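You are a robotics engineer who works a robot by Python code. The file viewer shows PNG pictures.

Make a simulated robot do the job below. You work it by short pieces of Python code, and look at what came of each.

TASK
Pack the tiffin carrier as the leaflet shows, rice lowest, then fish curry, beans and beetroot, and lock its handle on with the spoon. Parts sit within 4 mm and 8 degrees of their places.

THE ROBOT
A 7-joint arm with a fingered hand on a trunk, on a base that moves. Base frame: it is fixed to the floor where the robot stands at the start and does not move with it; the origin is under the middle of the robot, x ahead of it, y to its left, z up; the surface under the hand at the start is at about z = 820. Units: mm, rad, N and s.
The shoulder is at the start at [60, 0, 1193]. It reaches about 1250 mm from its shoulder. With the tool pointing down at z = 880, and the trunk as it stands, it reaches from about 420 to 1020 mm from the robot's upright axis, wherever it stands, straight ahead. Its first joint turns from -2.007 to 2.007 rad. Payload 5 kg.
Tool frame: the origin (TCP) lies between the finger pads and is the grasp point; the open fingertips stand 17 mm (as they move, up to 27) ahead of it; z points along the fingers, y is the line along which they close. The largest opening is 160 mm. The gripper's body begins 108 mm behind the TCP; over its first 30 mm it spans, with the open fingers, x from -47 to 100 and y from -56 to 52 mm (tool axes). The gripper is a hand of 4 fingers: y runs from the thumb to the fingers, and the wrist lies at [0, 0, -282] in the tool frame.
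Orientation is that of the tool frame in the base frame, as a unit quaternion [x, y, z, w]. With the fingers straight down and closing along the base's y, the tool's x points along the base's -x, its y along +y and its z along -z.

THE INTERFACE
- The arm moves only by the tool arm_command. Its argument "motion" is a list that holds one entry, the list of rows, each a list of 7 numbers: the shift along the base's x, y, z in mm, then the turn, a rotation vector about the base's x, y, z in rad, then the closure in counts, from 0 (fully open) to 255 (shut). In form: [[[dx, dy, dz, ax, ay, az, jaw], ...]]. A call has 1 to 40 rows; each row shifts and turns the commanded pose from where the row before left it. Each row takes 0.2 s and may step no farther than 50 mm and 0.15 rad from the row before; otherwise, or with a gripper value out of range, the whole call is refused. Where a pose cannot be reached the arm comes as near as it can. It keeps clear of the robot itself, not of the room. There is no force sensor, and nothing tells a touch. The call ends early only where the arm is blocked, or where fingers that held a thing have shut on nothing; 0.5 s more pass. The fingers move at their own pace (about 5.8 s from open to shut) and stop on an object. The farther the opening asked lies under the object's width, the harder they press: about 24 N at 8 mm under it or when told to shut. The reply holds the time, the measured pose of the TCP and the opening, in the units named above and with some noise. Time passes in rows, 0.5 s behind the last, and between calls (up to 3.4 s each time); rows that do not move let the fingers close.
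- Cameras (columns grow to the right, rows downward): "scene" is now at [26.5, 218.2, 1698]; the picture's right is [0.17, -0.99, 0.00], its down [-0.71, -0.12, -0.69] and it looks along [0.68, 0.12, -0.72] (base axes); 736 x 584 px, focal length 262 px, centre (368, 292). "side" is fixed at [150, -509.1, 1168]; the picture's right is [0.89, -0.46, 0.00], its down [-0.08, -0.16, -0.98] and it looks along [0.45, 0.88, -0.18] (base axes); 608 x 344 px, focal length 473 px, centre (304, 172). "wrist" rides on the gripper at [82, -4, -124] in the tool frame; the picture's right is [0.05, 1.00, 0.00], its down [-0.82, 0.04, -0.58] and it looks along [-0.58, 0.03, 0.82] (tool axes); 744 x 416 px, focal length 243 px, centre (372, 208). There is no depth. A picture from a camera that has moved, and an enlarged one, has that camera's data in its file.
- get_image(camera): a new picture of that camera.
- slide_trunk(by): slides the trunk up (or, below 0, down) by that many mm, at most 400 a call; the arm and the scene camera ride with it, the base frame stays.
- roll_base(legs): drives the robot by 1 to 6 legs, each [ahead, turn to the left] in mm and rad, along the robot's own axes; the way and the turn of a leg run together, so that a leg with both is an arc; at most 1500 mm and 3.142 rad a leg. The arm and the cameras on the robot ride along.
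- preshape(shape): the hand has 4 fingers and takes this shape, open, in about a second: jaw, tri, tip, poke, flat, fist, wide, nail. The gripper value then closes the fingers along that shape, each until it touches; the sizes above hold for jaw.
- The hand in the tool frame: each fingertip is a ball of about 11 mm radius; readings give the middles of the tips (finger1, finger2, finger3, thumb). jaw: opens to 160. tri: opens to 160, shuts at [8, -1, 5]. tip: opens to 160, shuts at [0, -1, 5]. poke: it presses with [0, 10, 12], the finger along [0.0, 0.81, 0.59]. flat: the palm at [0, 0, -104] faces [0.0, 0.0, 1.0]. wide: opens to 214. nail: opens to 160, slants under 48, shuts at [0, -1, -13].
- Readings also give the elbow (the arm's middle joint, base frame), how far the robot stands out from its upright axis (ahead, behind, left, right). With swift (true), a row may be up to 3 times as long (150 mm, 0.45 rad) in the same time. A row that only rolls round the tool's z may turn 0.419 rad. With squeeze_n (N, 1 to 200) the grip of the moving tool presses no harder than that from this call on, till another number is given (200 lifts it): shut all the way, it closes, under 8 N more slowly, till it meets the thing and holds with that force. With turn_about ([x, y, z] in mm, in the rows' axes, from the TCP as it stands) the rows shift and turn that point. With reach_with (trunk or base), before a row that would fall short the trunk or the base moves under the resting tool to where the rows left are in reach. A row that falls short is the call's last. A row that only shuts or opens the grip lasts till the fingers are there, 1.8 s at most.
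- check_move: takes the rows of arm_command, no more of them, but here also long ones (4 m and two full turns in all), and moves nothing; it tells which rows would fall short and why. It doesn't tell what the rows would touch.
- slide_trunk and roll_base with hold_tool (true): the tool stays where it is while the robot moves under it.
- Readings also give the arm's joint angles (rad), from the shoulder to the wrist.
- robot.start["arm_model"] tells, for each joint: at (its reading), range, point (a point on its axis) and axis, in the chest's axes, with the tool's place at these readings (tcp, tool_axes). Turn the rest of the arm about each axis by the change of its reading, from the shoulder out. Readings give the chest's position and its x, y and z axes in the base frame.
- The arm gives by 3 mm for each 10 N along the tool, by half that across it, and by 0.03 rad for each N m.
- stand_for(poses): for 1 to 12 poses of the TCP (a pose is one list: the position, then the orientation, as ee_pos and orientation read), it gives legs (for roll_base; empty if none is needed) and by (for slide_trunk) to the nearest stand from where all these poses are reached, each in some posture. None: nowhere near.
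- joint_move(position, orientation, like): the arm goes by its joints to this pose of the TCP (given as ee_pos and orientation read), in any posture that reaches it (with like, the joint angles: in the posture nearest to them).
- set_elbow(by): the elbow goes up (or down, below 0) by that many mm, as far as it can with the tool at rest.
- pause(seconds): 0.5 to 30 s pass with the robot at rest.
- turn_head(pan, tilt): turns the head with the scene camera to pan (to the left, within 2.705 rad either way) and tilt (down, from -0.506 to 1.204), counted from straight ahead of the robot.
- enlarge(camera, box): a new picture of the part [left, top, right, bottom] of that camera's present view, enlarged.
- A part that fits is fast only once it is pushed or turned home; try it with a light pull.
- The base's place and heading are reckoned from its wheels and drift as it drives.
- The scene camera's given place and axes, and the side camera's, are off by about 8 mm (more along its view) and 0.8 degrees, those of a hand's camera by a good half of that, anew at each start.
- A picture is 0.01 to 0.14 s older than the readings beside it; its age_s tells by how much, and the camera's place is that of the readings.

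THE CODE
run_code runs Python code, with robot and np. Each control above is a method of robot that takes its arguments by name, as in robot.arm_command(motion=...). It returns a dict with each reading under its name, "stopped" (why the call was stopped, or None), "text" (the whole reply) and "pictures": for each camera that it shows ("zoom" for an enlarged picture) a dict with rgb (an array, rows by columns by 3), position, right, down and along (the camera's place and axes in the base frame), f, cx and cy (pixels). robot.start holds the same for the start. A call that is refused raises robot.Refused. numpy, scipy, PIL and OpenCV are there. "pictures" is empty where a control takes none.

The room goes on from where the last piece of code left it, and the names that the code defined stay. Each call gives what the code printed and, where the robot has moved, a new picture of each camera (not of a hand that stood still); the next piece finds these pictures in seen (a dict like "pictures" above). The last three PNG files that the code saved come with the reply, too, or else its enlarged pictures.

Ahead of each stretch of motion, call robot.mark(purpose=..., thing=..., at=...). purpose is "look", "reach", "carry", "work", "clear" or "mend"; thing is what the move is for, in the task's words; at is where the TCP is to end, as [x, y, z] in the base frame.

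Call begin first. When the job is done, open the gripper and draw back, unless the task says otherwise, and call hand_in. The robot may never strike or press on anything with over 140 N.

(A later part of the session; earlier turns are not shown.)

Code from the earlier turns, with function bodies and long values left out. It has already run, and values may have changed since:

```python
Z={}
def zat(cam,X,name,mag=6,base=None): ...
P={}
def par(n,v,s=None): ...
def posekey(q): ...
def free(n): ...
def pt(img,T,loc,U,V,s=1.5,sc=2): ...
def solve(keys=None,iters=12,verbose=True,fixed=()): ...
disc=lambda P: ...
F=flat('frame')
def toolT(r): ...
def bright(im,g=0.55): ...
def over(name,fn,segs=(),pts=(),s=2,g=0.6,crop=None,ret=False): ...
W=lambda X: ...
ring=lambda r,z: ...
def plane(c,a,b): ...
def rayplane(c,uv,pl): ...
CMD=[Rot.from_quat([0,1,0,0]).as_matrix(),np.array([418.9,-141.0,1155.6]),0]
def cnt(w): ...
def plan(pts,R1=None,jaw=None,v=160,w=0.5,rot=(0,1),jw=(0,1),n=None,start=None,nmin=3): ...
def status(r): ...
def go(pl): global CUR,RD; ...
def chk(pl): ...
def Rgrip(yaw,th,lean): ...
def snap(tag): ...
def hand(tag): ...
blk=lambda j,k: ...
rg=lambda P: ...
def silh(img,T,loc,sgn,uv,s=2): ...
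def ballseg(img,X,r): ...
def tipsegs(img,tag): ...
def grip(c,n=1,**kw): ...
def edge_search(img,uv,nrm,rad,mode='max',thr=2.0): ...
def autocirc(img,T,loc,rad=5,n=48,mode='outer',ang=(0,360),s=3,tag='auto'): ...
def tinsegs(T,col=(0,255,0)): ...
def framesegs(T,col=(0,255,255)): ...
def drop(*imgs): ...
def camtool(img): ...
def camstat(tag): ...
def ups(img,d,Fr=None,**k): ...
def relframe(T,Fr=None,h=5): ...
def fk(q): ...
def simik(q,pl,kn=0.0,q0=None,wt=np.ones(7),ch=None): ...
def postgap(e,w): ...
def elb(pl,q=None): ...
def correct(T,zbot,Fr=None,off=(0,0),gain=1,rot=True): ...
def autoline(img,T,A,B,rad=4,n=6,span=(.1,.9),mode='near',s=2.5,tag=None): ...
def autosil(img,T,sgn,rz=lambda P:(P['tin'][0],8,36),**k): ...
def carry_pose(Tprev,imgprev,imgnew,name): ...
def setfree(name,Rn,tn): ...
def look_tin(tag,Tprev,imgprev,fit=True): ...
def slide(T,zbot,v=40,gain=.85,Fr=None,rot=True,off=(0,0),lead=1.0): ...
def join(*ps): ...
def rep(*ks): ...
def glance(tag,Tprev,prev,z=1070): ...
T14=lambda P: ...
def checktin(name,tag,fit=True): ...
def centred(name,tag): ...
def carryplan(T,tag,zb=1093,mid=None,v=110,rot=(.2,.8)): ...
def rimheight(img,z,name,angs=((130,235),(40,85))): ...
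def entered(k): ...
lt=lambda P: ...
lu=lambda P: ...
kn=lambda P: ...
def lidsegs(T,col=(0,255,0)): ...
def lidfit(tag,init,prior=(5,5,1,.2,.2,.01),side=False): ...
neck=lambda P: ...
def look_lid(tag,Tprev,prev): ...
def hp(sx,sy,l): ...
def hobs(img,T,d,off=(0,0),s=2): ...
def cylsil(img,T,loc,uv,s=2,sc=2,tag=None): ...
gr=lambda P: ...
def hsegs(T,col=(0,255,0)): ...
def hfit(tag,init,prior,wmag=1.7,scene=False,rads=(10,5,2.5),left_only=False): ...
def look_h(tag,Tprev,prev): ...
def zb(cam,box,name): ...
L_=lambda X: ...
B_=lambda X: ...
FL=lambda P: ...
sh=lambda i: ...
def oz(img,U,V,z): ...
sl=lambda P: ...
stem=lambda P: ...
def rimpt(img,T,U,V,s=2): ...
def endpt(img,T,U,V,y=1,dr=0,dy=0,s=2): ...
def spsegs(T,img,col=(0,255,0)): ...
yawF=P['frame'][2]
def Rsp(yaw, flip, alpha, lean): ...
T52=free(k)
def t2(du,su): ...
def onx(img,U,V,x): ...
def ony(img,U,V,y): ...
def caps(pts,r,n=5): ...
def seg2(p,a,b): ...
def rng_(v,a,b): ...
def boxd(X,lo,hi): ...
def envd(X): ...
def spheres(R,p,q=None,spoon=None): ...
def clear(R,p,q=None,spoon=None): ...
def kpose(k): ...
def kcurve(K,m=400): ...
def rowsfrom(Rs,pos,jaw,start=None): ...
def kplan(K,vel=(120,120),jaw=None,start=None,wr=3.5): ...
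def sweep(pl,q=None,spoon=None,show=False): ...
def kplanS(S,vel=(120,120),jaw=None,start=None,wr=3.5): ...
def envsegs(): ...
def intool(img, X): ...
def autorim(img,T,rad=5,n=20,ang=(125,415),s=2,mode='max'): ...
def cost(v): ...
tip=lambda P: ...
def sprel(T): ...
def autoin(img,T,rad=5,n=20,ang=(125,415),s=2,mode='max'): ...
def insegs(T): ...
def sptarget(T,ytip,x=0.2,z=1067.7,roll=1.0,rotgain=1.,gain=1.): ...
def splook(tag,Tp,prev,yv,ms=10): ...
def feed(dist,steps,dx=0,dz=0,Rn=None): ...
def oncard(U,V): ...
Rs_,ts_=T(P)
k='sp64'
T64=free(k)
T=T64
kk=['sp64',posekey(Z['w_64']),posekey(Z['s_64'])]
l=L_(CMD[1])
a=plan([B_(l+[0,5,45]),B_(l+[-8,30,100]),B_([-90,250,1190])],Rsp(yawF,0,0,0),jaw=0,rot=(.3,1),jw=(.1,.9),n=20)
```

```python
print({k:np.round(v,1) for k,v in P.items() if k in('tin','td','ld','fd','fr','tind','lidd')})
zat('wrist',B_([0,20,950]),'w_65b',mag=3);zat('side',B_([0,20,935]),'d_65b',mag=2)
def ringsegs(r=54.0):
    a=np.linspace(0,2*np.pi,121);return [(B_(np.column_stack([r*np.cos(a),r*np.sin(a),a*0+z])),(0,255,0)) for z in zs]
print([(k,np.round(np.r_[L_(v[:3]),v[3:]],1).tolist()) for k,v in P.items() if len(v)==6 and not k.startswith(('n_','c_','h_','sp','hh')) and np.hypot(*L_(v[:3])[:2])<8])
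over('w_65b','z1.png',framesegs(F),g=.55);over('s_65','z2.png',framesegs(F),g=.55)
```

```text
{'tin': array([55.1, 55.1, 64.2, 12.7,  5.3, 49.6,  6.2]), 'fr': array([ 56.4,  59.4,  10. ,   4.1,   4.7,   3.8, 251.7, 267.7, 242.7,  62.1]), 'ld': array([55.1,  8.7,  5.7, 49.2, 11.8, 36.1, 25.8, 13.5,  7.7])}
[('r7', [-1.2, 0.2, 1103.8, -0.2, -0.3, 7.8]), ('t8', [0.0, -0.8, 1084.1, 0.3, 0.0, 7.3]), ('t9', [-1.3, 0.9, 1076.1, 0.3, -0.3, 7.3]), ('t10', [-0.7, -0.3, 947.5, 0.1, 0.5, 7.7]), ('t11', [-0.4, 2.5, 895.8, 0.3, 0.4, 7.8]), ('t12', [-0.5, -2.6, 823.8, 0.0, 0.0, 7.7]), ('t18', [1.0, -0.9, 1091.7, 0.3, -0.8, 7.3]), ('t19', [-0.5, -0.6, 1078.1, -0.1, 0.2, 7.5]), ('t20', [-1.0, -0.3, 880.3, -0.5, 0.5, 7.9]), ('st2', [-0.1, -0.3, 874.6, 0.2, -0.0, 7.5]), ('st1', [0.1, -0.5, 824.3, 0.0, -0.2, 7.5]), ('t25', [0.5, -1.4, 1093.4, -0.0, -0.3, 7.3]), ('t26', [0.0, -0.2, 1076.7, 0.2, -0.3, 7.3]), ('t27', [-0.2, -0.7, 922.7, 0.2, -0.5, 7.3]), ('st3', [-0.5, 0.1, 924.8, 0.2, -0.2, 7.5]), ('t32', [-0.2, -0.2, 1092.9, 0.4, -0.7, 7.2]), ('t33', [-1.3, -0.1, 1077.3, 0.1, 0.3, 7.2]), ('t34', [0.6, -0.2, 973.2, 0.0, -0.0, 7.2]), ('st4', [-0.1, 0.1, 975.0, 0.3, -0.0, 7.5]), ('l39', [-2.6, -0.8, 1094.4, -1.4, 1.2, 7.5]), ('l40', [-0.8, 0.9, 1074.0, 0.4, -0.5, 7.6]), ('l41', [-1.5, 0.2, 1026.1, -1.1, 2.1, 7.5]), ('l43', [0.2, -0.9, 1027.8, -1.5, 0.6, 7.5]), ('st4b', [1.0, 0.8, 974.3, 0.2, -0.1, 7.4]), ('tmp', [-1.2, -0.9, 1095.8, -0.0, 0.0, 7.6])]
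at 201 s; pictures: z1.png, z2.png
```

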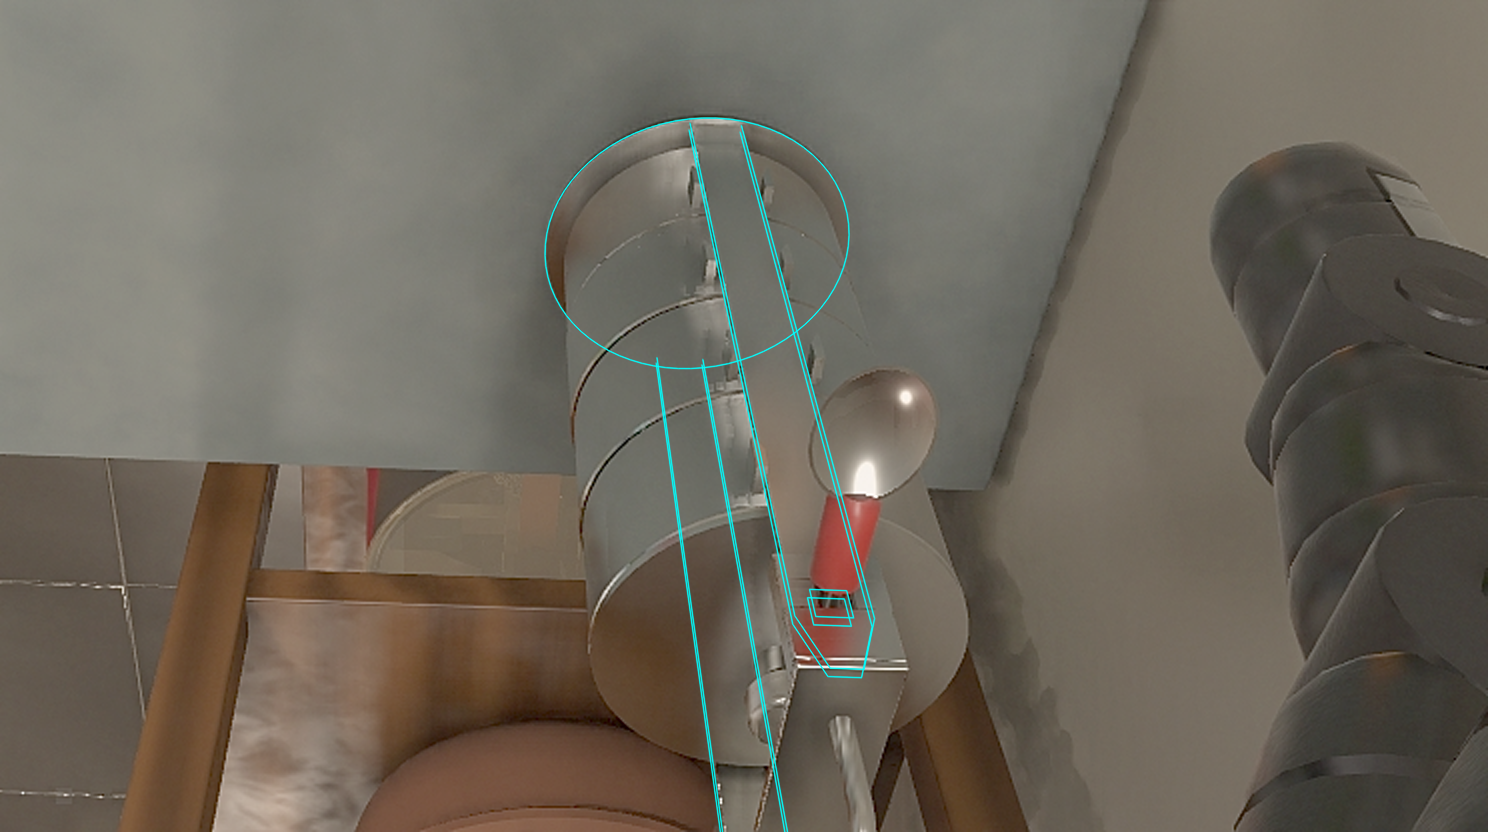

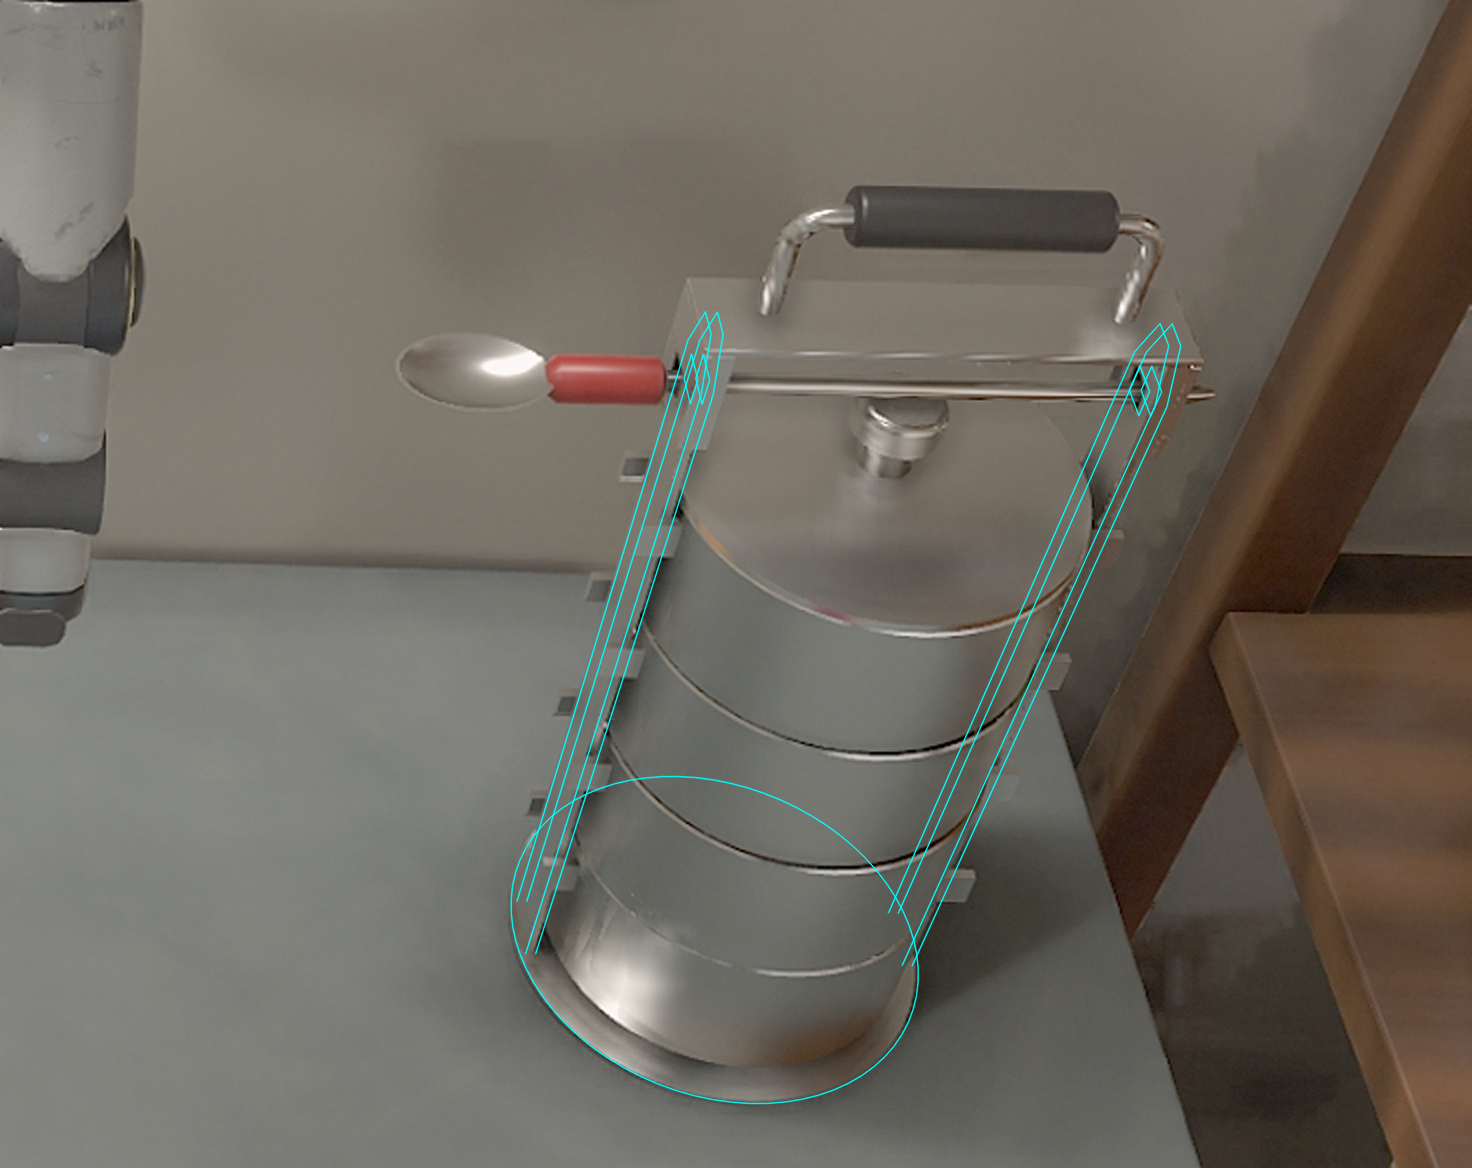

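Request:
hand_in()

```text
Handed in.
```

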